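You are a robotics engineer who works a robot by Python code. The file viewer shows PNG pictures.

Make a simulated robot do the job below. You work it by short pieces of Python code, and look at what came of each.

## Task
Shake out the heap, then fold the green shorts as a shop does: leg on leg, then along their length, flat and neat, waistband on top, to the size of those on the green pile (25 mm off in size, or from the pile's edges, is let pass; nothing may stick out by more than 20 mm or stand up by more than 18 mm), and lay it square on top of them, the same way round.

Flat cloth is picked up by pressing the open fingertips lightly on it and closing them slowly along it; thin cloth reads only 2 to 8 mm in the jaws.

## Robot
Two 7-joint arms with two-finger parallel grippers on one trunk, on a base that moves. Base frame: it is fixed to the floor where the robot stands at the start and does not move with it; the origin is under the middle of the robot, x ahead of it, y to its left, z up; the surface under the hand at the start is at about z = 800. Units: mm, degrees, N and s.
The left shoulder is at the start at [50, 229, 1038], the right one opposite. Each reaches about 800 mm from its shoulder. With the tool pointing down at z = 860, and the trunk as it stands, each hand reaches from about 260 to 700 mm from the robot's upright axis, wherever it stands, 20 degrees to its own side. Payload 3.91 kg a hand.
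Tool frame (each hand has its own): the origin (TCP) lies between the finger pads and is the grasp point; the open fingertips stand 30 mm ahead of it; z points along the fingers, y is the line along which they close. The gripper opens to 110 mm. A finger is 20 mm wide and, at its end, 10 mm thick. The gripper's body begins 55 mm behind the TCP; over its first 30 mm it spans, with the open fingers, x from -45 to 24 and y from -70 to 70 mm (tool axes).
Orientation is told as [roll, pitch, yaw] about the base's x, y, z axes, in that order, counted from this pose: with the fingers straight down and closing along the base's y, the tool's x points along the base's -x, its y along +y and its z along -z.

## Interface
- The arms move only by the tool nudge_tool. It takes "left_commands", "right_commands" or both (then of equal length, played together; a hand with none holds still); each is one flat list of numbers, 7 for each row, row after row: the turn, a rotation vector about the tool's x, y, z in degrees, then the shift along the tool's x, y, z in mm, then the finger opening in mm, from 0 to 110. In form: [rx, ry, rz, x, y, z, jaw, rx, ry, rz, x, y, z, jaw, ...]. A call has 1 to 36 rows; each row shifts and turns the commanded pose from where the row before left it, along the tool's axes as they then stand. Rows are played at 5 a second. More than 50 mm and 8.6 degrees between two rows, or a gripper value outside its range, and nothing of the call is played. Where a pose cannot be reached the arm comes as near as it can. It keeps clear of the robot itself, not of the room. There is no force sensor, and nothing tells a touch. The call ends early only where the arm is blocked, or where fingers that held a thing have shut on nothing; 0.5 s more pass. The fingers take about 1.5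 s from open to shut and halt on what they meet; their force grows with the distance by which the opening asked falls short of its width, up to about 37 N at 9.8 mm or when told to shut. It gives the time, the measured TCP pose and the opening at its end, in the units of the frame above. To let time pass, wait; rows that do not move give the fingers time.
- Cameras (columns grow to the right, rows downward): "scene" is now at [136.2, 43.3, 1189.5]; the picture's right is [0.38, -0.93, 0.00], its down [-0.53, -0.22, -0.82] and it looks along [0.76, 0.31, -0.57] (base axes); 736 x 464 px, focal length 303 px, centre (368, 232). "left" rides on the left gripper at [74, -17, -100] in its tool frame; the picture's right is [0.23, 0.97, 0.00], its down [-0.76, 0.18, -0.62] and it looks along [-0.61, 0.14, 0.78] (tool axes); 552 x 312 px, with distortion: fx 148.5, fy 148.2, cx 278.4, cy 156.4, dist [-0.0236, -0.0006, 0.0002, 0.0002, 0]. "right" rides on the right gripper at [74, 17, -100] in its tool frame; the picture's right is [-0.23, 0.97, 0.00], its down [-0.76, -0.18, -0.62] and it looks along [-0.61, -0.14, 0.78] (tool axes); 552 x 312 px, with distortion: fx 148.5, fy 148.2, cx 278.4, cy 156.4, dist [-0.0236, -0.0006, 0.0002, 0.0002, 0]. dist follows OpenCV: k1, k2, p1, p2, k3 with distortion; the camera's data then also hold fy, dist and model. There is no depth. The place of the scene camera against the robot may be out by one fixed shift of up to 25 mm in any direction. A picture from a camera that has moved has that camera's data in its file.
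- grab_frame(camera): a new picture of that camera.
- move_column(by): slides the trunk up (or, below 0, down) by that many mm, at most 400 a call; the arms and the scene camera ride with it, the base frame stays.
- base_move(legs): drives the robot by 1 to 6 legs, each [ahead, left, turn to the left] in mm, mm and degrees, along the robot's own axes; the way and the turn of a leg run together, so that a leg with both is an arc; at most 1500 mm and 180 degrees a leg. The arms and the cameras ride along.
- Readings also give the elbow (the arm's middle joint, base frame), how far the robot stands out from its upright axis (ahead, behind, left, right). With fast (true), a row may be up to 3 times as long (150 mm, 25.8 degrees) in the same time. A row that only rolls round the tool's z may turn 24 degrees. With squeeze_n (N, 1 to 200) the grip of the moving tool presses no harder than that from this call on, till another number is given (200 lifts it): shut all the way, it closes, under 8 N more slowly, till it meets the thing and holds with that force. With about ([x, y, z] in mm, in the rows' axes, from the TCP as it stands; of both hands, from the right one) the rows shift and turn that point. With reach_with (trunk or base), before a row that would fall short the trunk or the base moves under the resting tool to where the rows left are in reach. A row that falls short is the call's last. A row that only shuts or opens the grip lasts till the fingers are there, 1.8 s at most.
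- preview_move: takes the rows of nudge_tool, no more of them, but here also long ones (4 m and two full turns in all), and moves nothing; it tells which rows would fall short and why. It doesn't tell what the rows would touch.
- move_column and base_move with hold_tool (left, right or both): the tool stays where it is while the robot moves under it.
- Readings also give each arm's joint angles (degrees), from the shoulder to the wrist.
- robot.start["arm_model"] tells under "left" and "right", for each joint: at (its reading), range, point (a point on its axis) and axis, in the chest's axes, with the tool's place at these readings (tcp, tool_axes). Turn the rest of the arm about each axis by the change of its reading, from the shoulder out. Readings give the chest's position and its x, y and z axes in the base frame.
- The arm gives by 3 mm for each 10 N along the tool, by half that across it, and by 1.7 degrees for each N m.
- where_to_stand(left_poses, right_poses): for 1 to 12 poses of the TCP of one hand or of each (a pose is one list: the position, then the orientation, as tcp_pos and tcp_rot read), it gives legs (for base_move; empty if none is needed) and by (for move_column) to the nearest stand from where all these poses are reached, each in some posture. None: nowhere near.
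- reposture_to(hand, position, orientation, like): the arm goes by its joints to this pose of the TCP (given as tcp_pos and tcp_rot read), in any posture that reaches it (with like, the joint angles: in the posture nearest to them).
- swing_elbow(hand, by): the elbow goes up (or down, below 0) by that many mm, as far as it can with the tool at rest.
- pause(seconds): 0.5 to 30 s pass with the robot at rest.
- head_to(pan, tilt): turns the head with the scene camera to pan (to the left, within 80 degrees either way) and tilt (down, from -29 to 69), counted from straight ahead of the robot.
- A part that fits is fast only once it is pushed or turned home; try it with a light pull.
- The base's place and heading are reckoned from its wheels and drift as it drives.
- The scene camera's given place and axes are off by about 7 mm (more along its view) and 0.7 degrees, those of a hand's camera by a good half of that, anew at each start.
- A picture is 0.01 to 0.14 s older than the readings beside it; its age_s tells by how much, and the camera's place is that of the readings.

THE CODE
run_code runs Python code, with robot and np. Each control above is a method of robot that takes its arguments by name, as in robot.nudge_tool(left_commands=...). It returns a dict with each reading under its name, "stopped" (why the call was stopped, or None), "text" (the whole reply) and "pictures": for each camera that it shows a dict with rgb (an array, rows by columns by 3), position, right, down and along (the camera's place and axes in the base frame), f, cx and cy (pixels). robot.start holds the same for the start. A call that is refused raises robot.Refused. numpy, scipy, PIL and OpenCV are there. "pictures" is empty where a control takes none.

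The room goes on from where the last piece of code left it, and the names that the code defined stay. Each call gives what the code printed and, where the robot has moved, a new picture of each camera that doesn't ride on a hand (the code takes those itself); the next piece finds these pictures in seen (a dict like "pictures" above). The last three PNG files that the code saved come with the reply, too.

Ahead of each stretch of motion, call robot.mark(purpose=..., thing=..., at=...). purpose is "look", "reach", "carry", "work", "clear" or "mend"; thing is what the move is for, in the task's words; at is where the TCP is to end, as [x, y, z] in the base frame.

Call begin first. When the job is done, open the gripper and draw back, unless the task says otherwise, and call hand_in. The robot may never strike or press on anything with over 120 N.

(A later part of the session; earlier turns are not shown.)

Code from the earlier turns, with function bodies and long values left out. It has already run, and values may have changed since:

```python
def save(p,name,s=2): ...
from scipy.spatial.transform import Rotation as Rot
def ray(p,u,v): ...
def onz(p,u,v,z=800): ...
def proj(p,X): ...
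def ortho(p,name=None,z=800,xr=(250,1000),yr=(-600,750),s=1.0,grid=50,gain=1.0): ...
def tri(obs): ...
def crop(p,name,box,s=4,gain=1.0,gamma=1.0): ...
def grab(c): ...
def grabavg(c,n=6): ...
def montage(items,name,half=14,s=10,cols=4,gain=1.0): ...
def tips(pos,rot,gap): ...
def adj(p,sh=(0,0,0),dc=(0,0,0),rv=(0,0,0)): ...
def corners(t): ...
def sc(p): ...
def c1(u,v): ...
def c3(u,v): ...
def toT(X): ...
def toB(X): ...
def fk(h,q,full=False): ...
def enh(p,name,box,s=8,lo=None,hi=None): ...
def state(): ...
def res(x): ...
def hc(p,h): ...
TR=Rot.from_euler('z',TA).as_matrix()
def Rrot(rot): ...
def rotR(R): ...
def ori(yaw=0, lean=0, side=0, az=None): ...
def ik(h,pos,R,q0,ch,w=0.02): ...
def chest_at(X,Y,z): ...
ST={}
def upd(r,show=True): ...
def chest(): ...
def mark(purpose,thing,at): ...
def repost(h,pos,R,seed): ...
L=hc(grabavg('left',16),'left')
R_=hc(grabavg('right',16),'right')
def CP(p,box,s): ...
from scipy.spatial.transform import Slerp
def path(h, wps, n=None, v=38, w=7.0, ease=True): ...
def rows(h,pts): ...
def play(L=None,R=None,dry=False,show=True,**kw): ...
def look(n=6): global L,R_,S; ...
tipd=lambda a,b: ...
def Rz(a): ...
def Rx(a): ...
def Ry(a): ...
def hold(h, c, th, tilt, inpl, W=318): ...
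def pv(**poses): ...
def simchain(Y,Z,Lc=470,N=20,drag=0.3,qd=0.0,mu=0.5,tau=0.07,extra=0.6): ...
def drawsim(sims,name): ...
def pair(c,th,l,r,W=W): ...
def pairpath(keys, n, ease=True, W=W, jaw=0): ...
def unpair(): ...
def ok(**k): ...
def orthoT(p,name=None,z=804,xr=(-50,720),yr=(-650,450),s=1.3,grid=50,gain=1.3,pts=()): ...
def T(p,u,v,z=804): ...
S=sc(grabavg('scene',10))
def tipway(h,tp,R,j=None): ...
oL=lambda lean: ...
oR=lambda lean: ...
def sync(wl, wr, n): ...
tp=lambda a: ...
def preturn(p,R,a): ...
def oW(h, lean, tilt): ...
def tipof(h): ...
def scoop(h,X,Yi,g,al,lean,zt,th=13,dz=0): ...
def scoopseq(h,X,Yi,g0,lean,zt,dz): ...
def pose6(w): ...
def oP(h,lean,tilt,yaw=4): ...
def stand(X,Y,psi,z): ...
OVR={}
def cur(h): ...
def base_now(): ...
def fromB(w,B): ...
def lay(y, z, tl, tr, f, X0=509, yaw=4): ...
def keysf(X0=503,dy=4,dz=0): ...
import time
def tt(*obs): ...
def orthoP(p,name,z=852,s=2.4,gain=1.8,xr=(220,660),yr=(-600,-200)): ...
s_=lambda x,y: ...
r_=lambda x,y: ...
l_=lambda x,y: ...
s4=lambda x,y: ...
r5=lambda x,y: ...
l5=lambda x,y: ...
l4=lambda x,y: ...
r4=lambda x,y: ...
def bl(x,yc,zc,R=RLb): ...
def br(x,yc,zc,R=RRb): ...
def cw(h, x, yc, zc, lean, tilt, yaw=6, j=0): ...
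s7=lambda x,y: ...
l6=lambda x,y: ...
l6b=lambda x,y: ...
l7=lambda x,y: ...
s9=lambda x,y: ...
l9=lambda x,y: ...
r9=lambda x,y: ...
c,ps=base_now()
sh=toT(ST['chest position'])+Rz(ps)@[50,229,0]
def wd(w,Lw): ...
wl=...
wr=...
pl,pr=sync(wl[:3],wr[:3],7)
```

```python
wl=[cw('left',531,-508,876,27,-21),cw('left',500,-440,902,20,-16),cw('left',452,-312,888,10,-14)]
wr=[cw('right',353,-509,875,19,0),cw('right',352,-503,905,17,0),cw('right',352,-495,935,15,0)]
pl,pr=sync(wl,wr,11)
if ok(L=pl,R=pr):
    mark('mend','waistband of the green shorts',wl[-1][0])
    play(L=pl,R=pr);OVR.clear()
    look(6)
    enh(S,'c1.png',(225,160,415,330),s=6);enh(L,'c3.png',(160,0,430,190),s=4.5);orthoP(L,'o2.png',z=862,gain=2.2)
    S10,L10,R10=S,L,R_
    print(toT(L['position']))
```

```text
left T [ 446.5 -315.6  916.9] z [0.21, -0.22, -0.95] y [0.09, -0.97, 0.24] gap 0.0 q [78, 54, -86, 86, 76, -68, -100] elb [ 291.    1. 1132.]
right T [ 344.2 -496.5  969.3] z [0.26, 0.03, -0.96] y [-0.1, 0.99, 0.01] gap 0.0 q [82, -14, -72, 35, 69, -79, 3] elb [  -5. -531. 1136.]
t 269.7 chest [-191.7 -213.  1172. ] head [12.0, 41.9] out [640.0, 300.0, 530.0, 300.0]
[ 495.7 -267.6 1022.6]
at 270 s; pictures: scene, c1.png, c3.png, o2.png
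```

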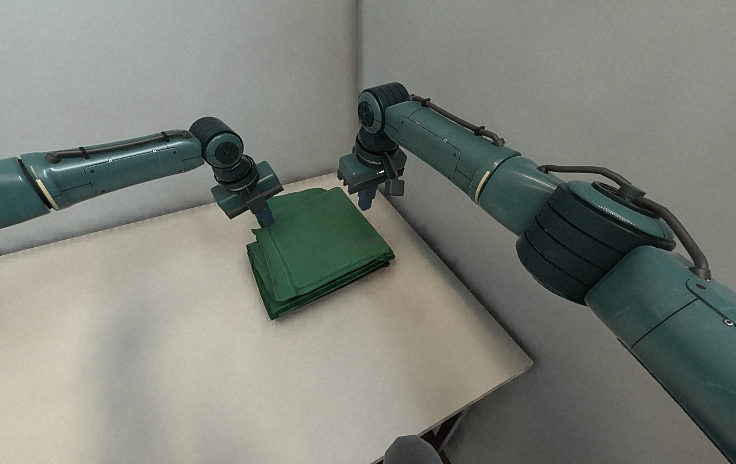

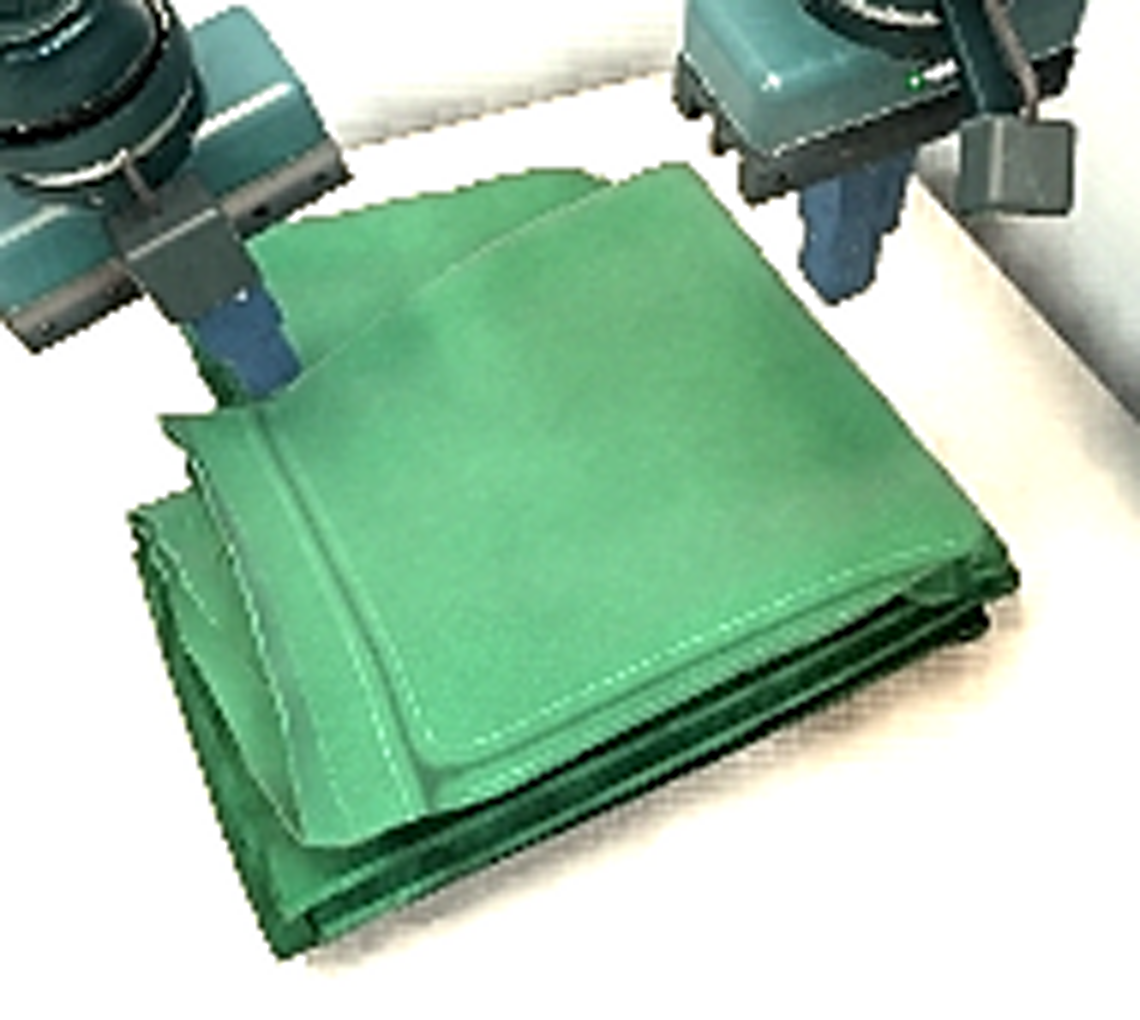

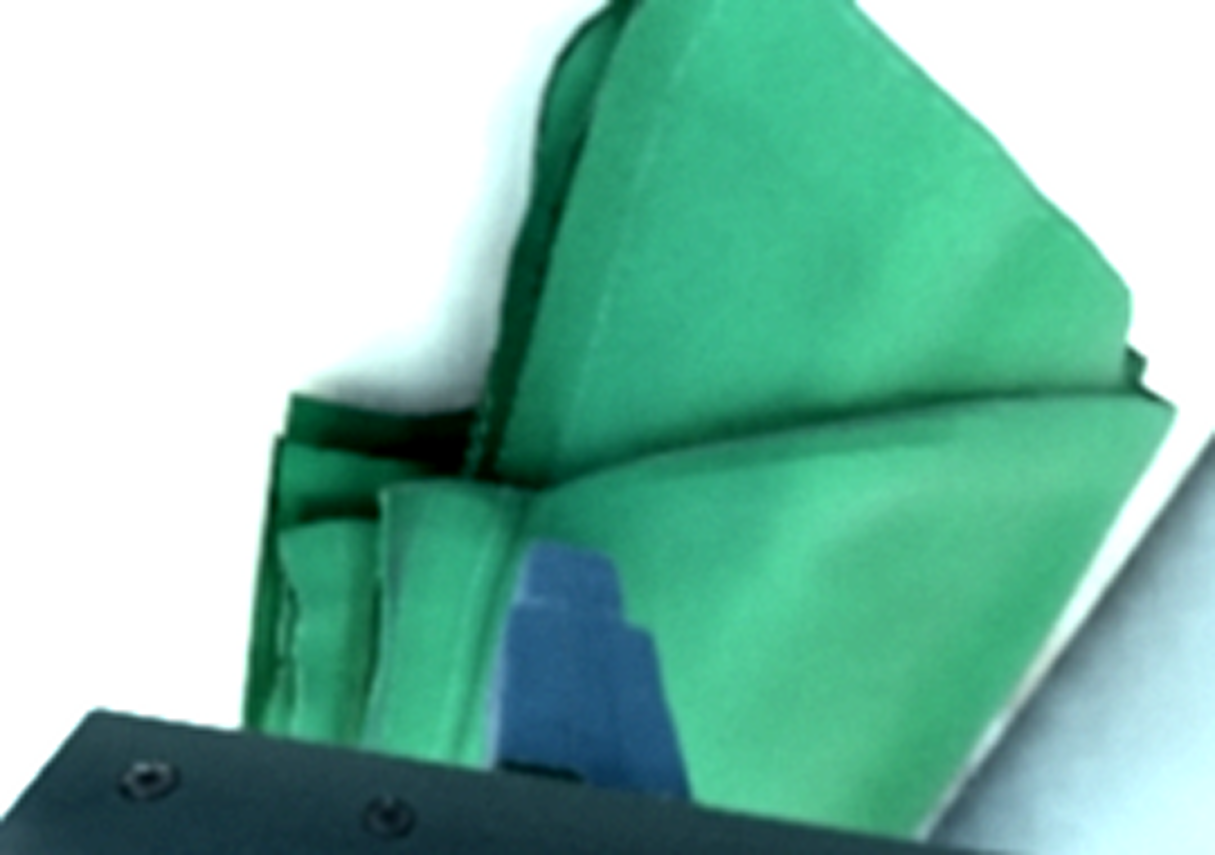

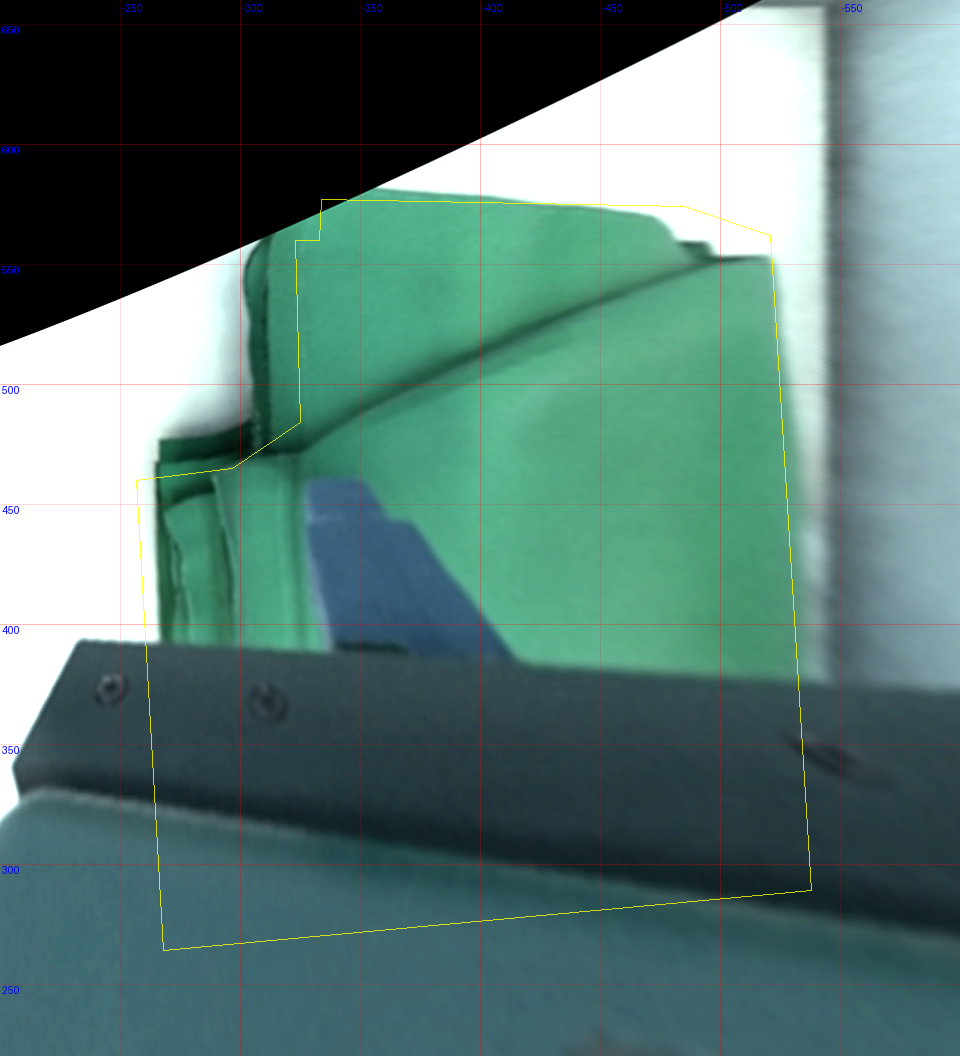

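```python
wl=[cw('left',451,-302,872,7,-2),cw('left',450,-299,862,6,0),cw('left',450,-298,853.5,6,0)]
pl=path('left',wl,6)
a=wl[-1][0]
for k in (0.2,0.55,0.85,1.0): pl.append((a+k*np.array([-3,14,-0.5]),wl[-1][1],0))
if ok(L=pl):
    mark('mend','waistband of the green shorts',pl[-1][0])
    play(L=pl)
    OVR['left']=pl[-1][:2]
    print('cmd',pl[-1][0])
    look(6)
    enh(S,'c1.png',(225,160,415,330),s=6);enh(L,'c3.png',(160,0,430,190),s=4.5);orthoP(S,'o1.png',z=862)
```

```text
left T [ 444.7 -286.5  883.6] z [0.1, 0.01, -1.0] y [0.11, -0.99, 0.01] gap 0.0 q [77, 49, -88, 78, 78, -78, -106] elb [ 294.  -22. 1125.]
right T [ 343.8 -496.6  969.2] z [0.26, 0.03, -0.96] y [-0.1, 0.99, 0.01] gap 0.0 q [82, -14, -72, 35, 69, -79, 3] elb [  -5. -531. 1136.]
t 272.0 chest [-192.1 -213.2 1172. ] head [12.0, 41.9] out [640.0, 300.0, 510.0, 300.0]
cmd [ 443.9 -284.3  880.9]
at 272 s; pictures: scene, c1.png, c3.png, o1.png
```

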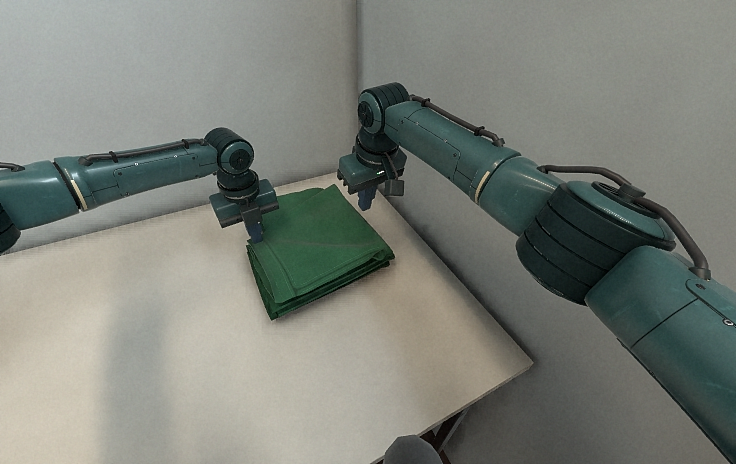

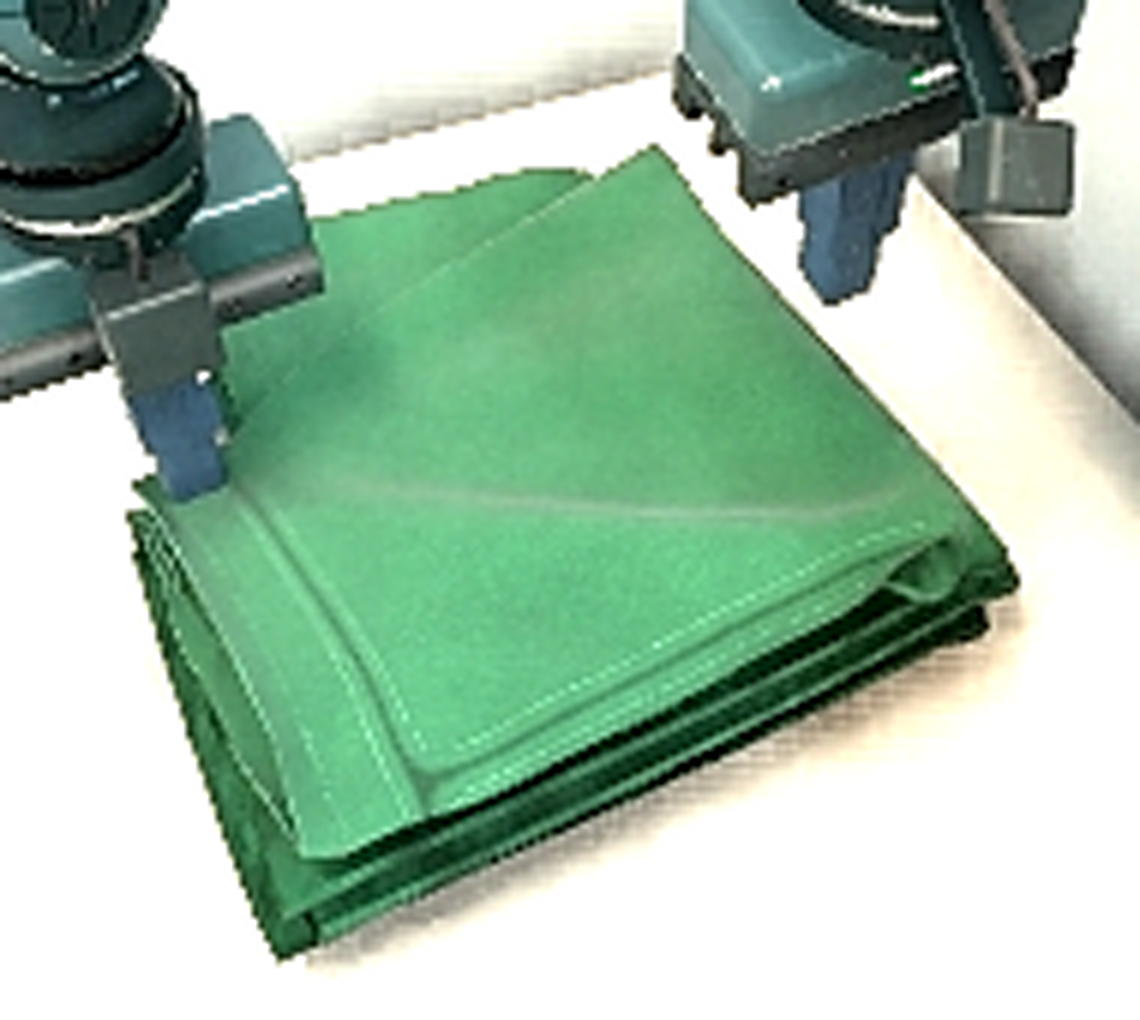

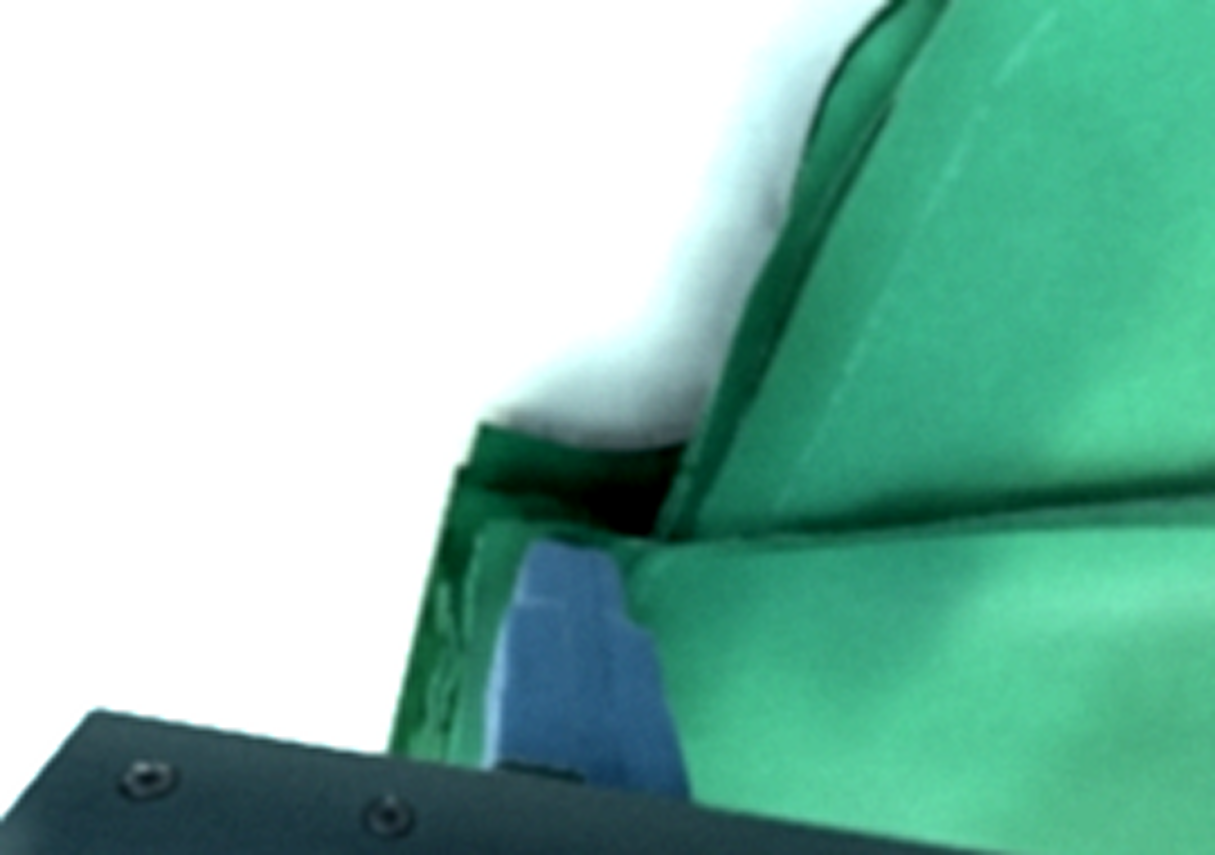

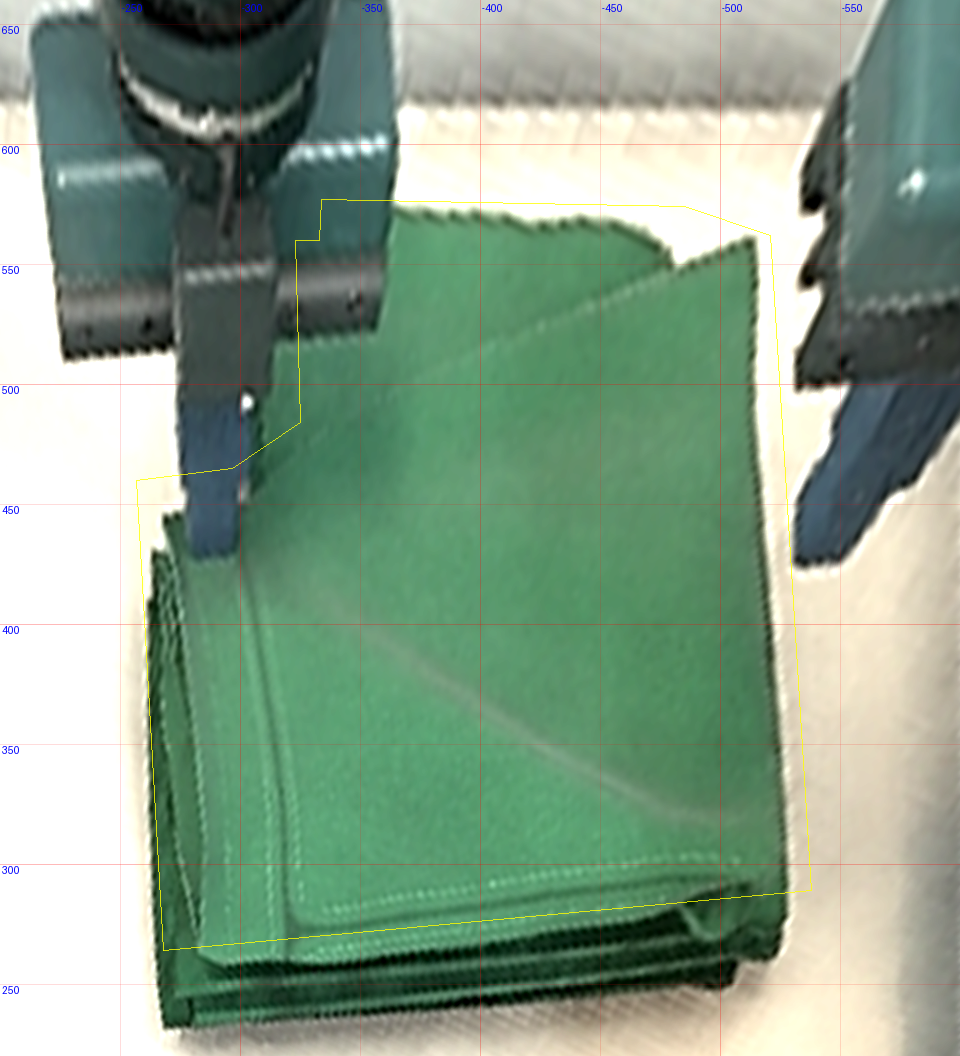

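```python
wl=[cw('left',447,-285,874,6,0),cw('left',446,-280,915,8,-2,j=40),cw('left',440,-235,965,12,-6,j=110)]
pl=path('left',wl,9)
if ok(L=pl):
    mark('clear','folded green shorts',pl[-1][0])
    play(L=pl);OVR.clear()
    time.sleep(1);look(8)
    enh(S,'c1.png',(225,160,415,330),s=6);orthoP(L,'o2.png',z=862,gain=2.2);orthoP(S,'o1.png',z=862)
    S11,L11,R11=S,L,R_
    print(toT(L['position']),toT(R_['position']))
```

```text
left T [ 434.9 -240.8  994.7] z [0.21, -0.08, -0.97] y [0.11, -0.99, 0.1] gap 110.0 q [86, 63, -84, 96, 78, -85, -102] elb [ 277.   50. 1165.]
right T [ 344.1 -496.1  969.3] z [0.26, 0.03, -0.96] y [-0.1, 0.99, 0.01] gap 0.0 q [82, -14, -73, 35, 69, -79, 3] elb [  -4. -531. 1137.]
t 274.3 chest [-191.8 -212.8 1173.7] head [12.0, 41.9] out [640.0, 300.0, 560.0, 300.0]
[ 483.1 -207.8 1106.1] [ 244.3 -490.4 1046.6]
at 274 s; pictures: scene, c1.png, o2.png, o1.png
```

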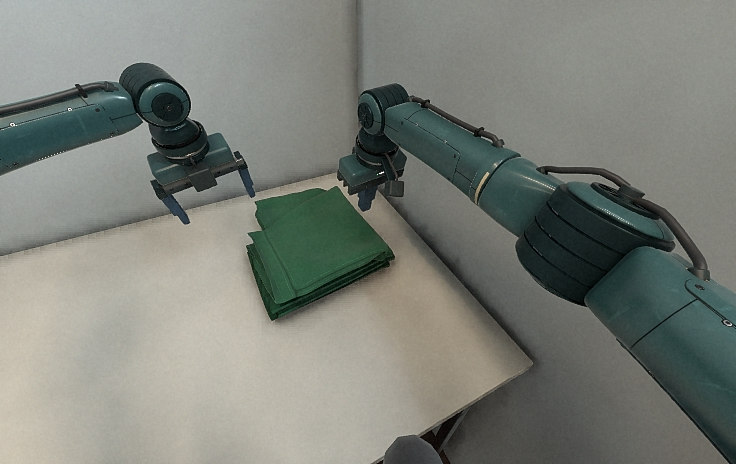

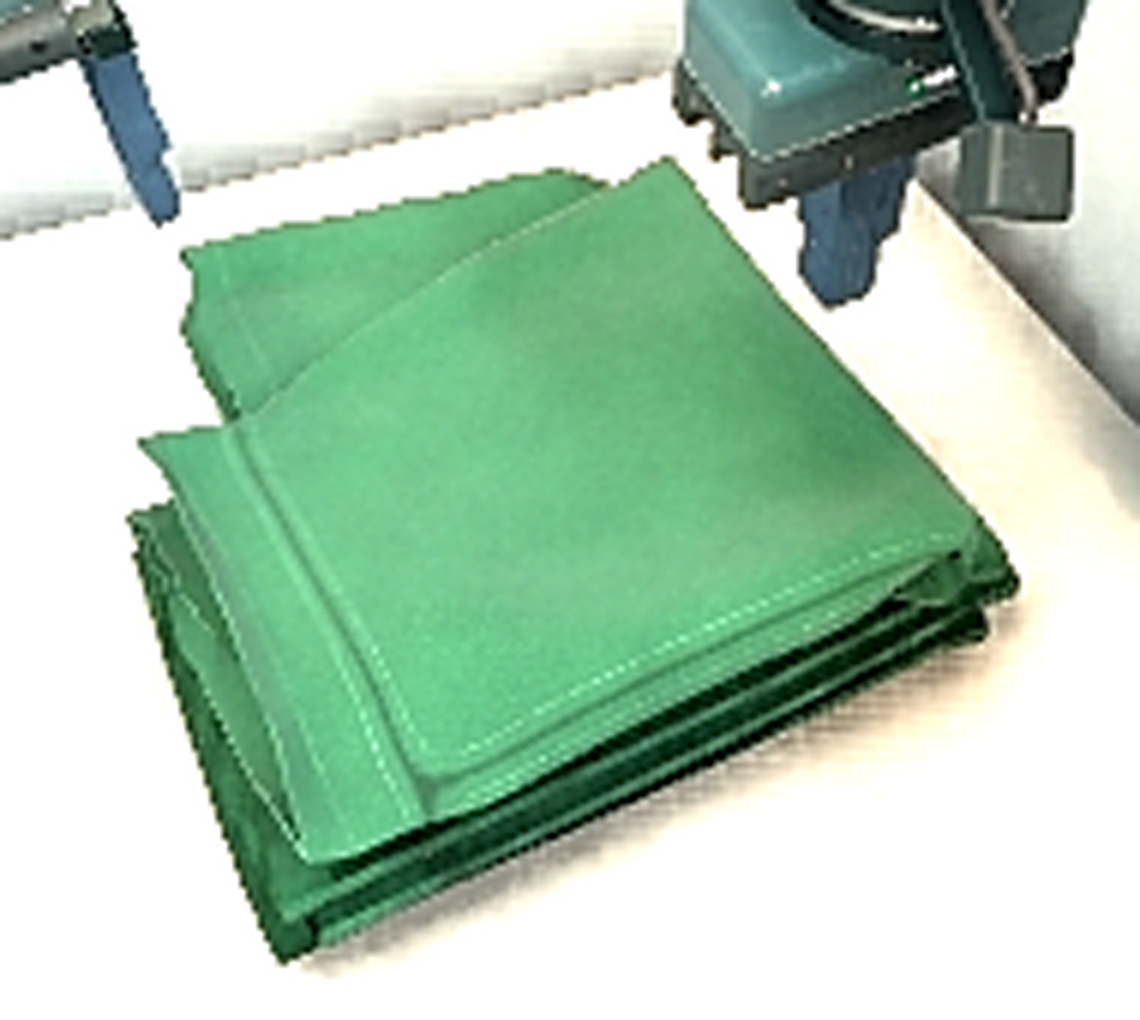

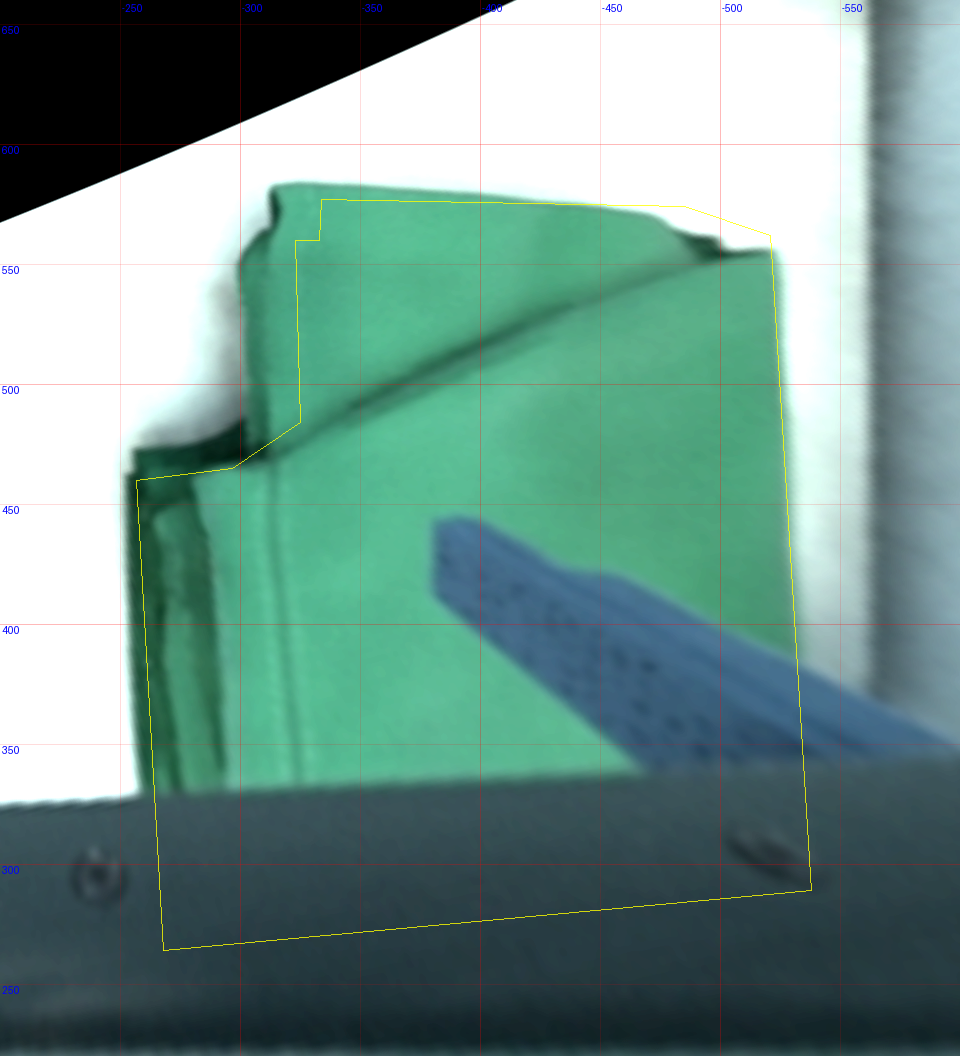

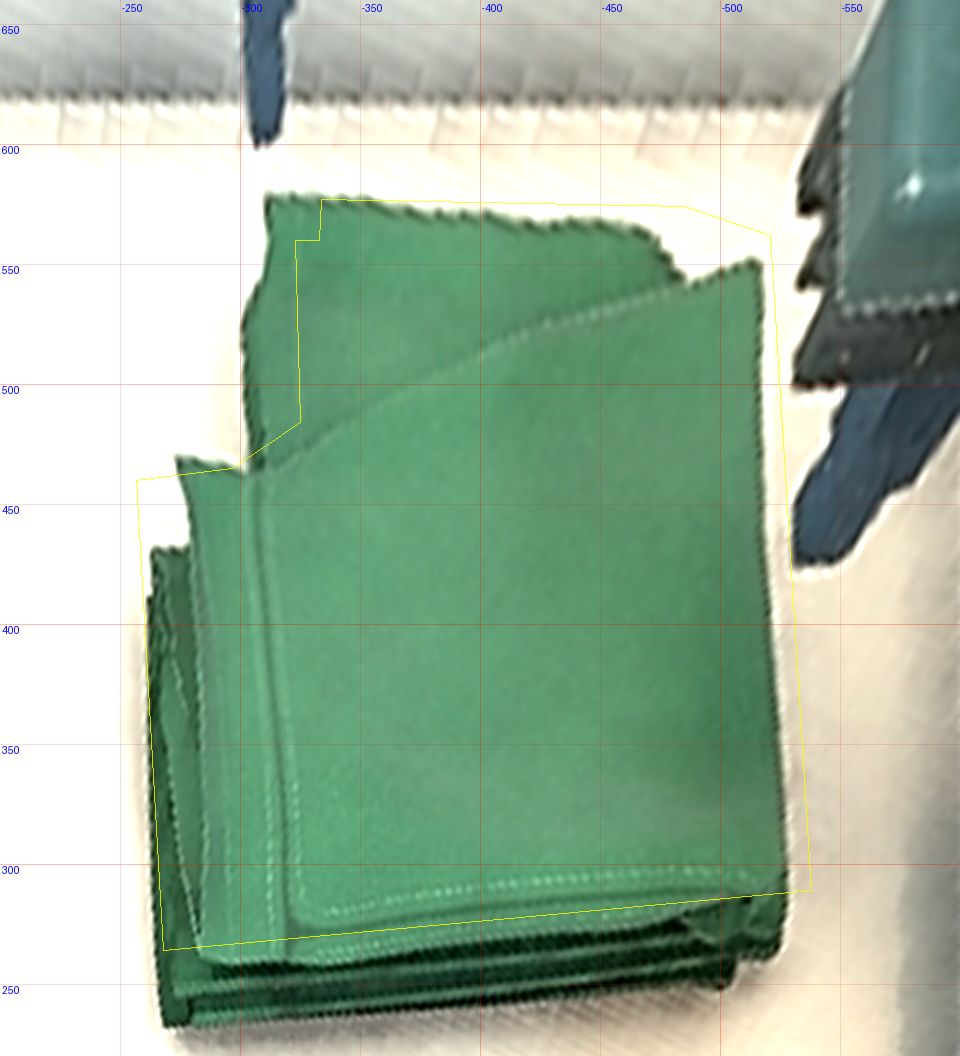

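```python
orthoP(R_,'o3.png',z=862,gain=2.0);save(R_,'r.png',2.4)
enh(L,'c3.png',(230,0,470,190),s=5)
```

```text
at 274 s; pictures: o3.png, r.png, c3.png
```

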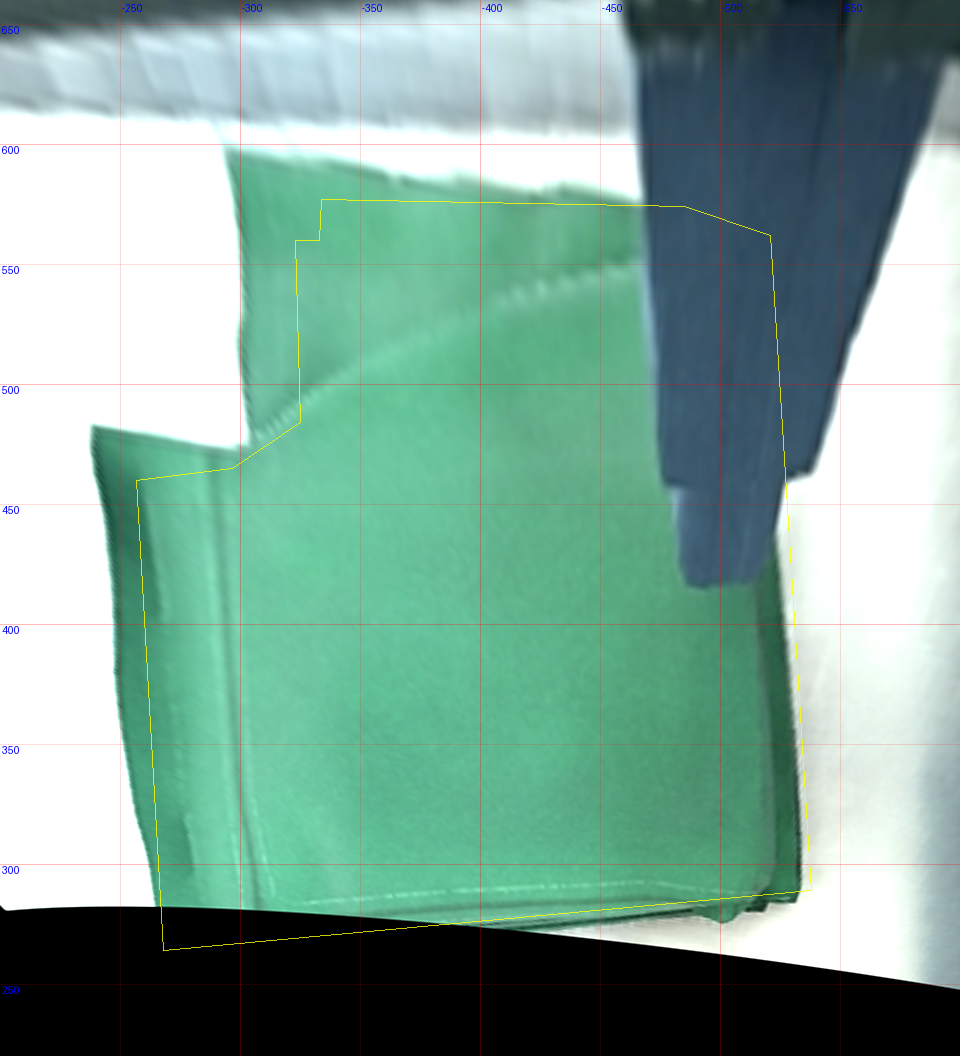

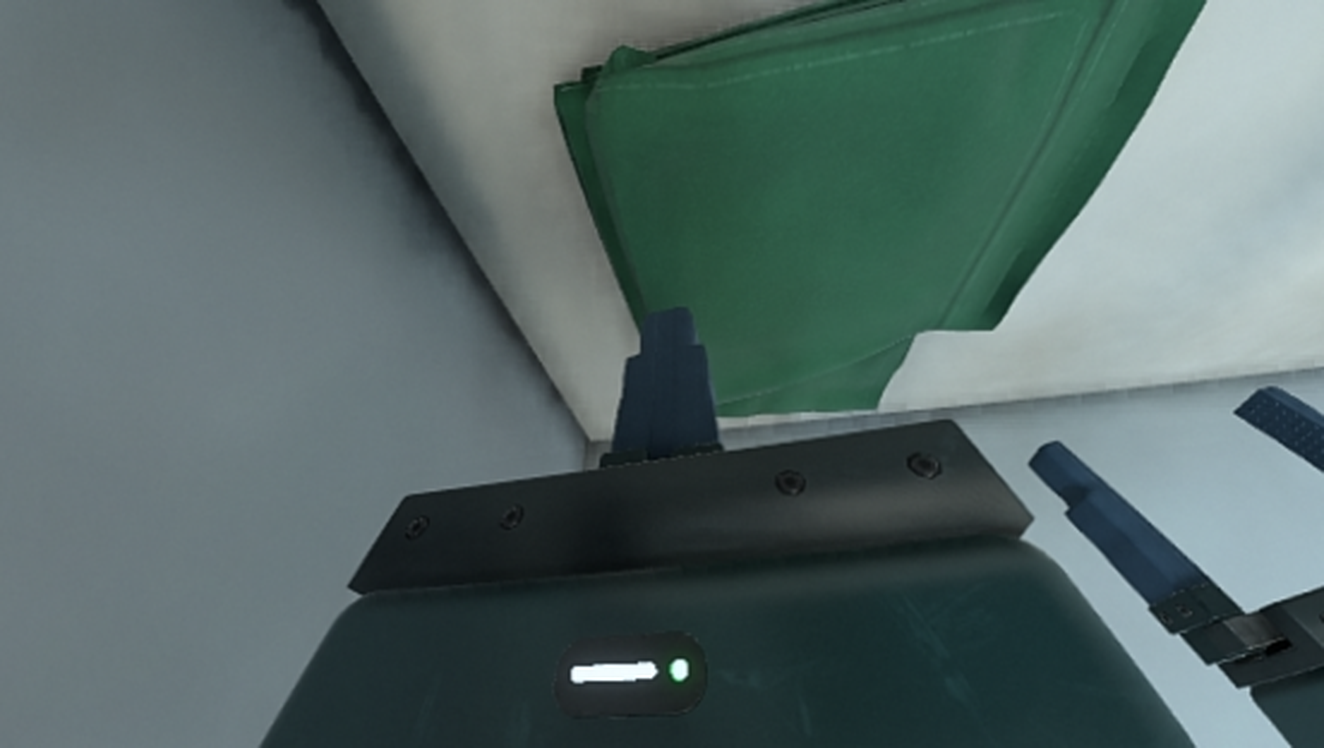

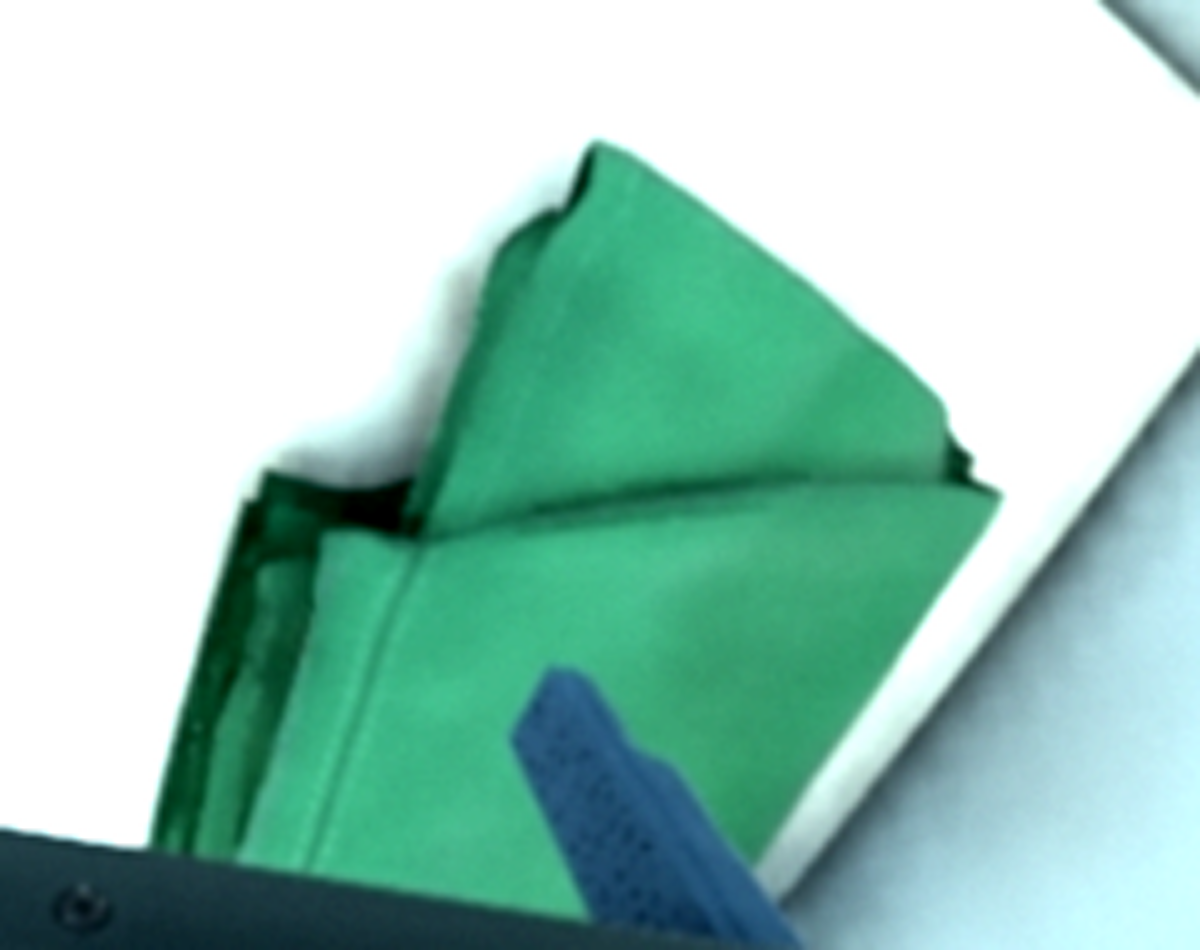

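```python
pr=path('right',[tipway('right',[340,-455,1005],oP('right',15,0,6),110)],7)
if ok(R=pr):
    mark('clear','folded green shorts',pr[-1][0])
    play(R=pr)
    time.sleep(1.5);look(8)
    enh(S,'c1.png',(225,160,415,330),s=6);orthoP(S,'o1.png',z=862);orthoP(R_,'o3.png',z=862,gain=2.0)
    print(robot.preview_move(right_commands=[0,0,0,0,0,0,110])['text'][:80])
```

```text
left T [ 434.8 -241.3  994.3] z [0.21, -0.08, -0.97] y [0.11, -0.99, 0.1] gap 110.0 q [86, 63, -84, 96, 78, -85, -102] elb [ 279.   50. 1165.]
right T [ 332.7 -455.4 1034.2] z [0.25, 0.03, -0.97] y [-0.1, 0.99, 0.0] gap 110.0 q [86, -14, -70, 44, 69, -87, 11] elb [  -2. -531. 1163.]
t 276.1 chest [-191.8 -213.  1173.7] head [12.0, 41.9] out [620.0, 300.0, 560.0, 300.0]
every row is in reach
at 276 s; pictures: scene, c1.png, o1.png, o3.png
```

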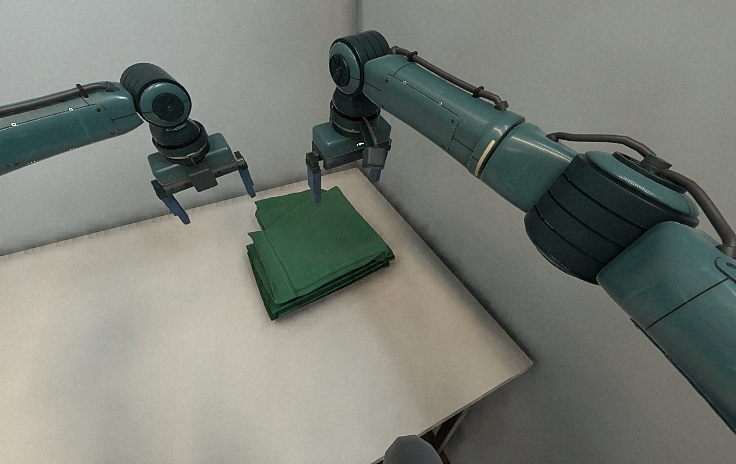

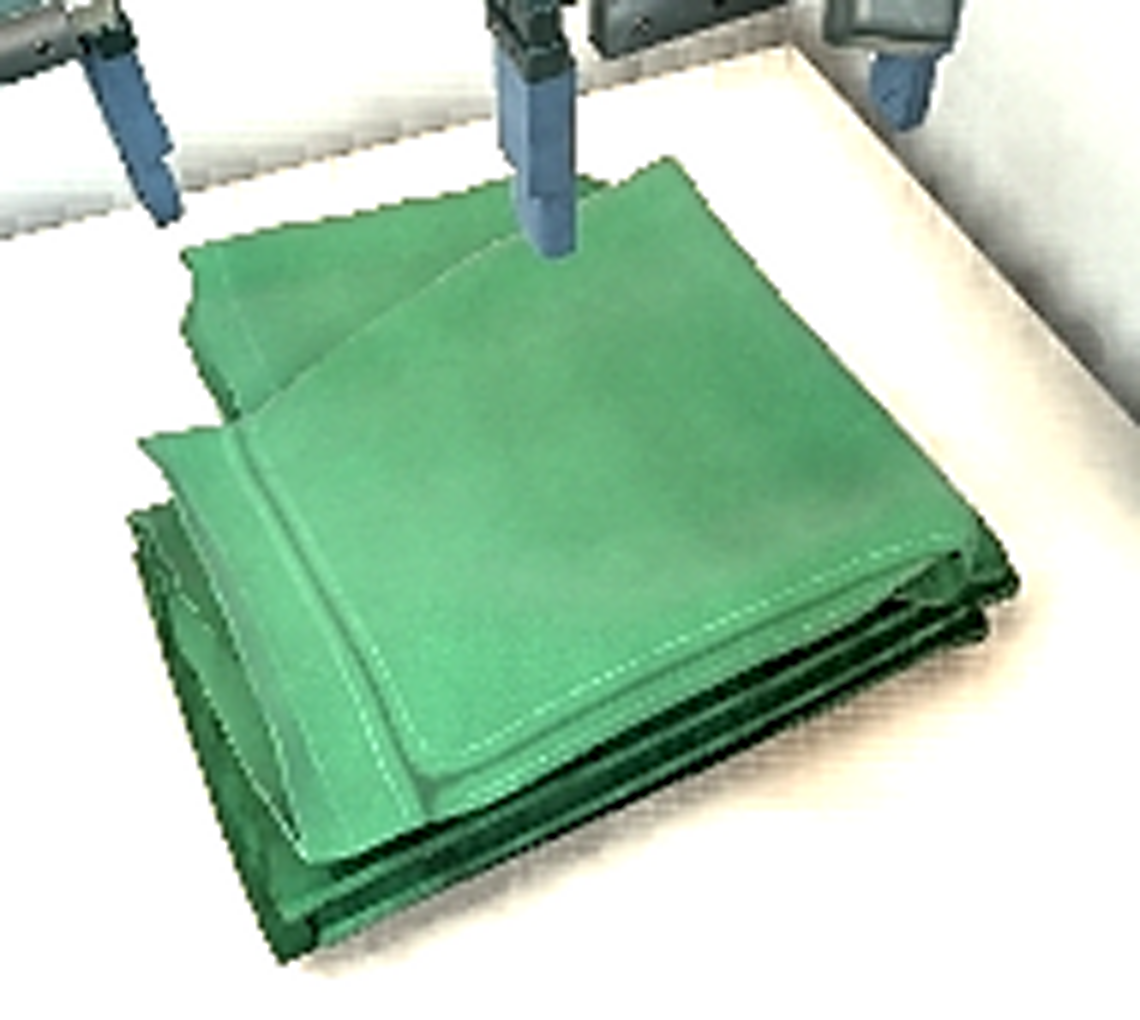

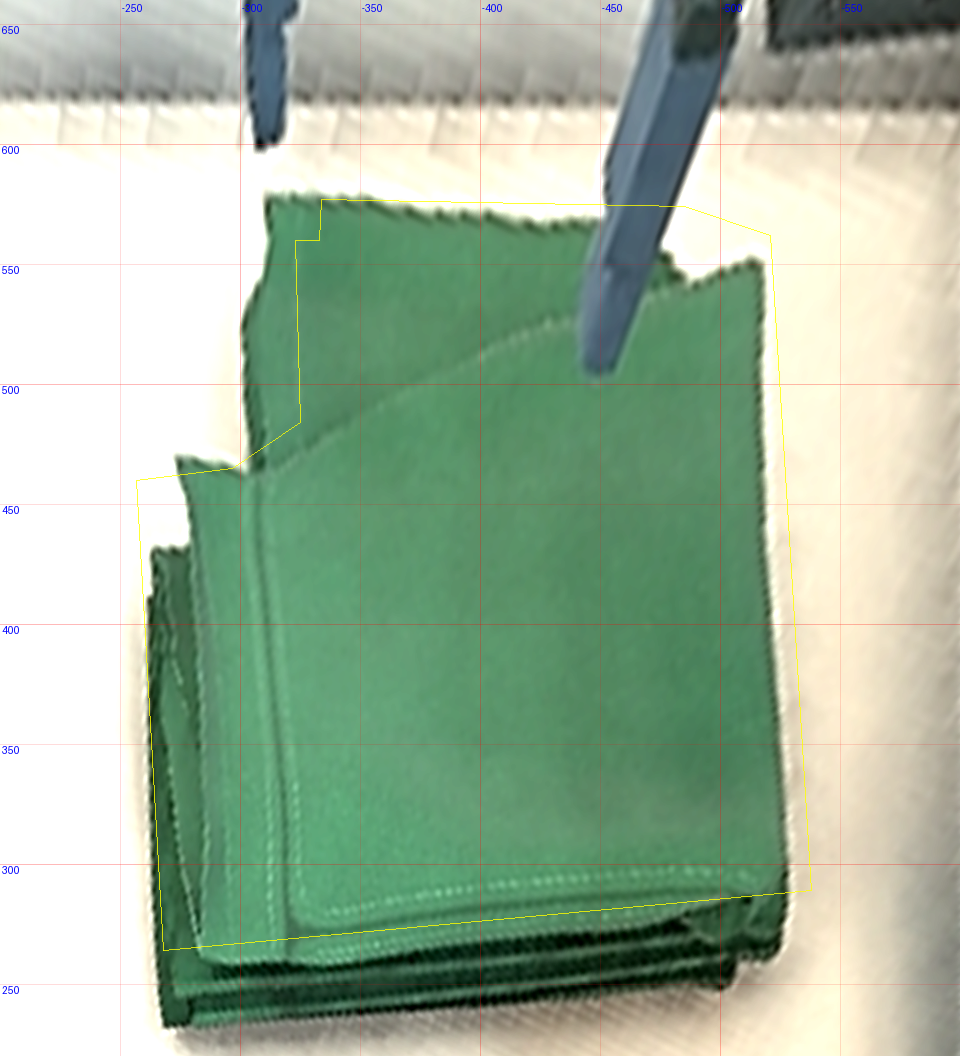

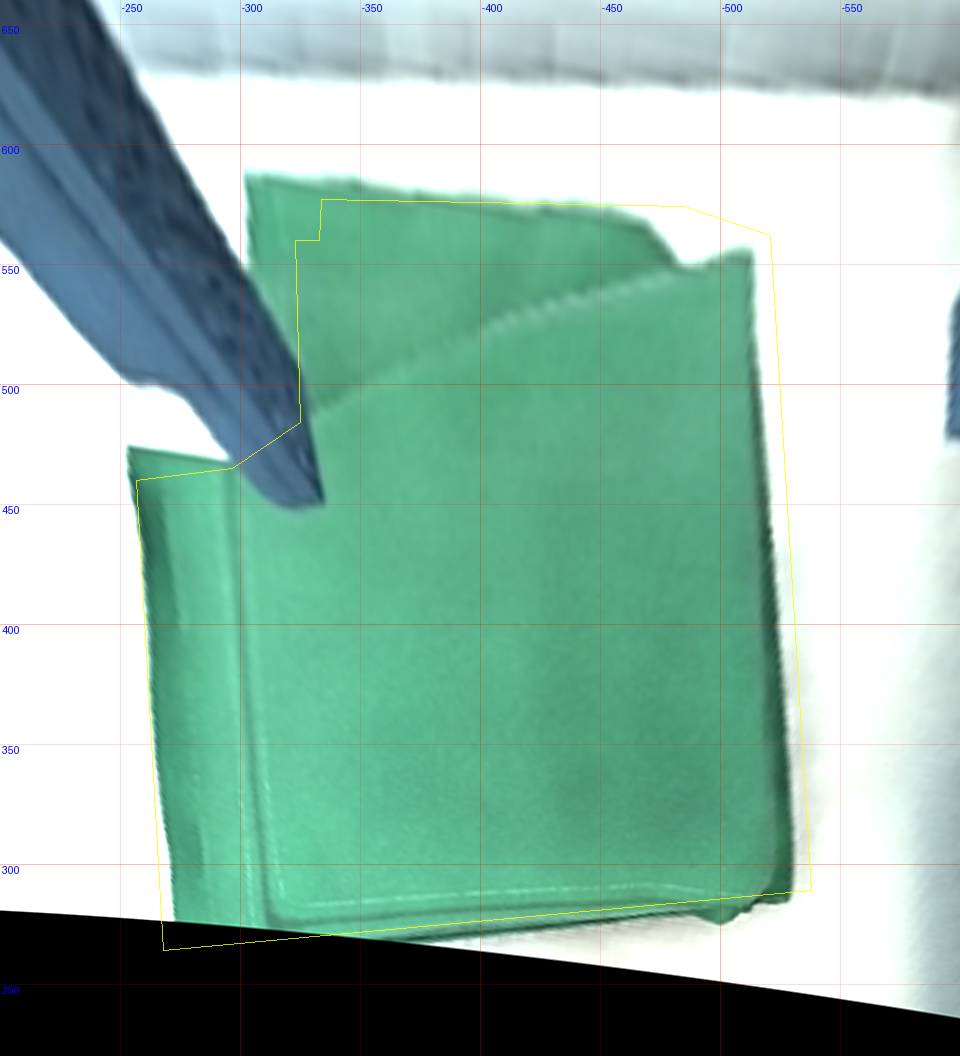

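Request:
hand_in()

```text
Handed in.
```

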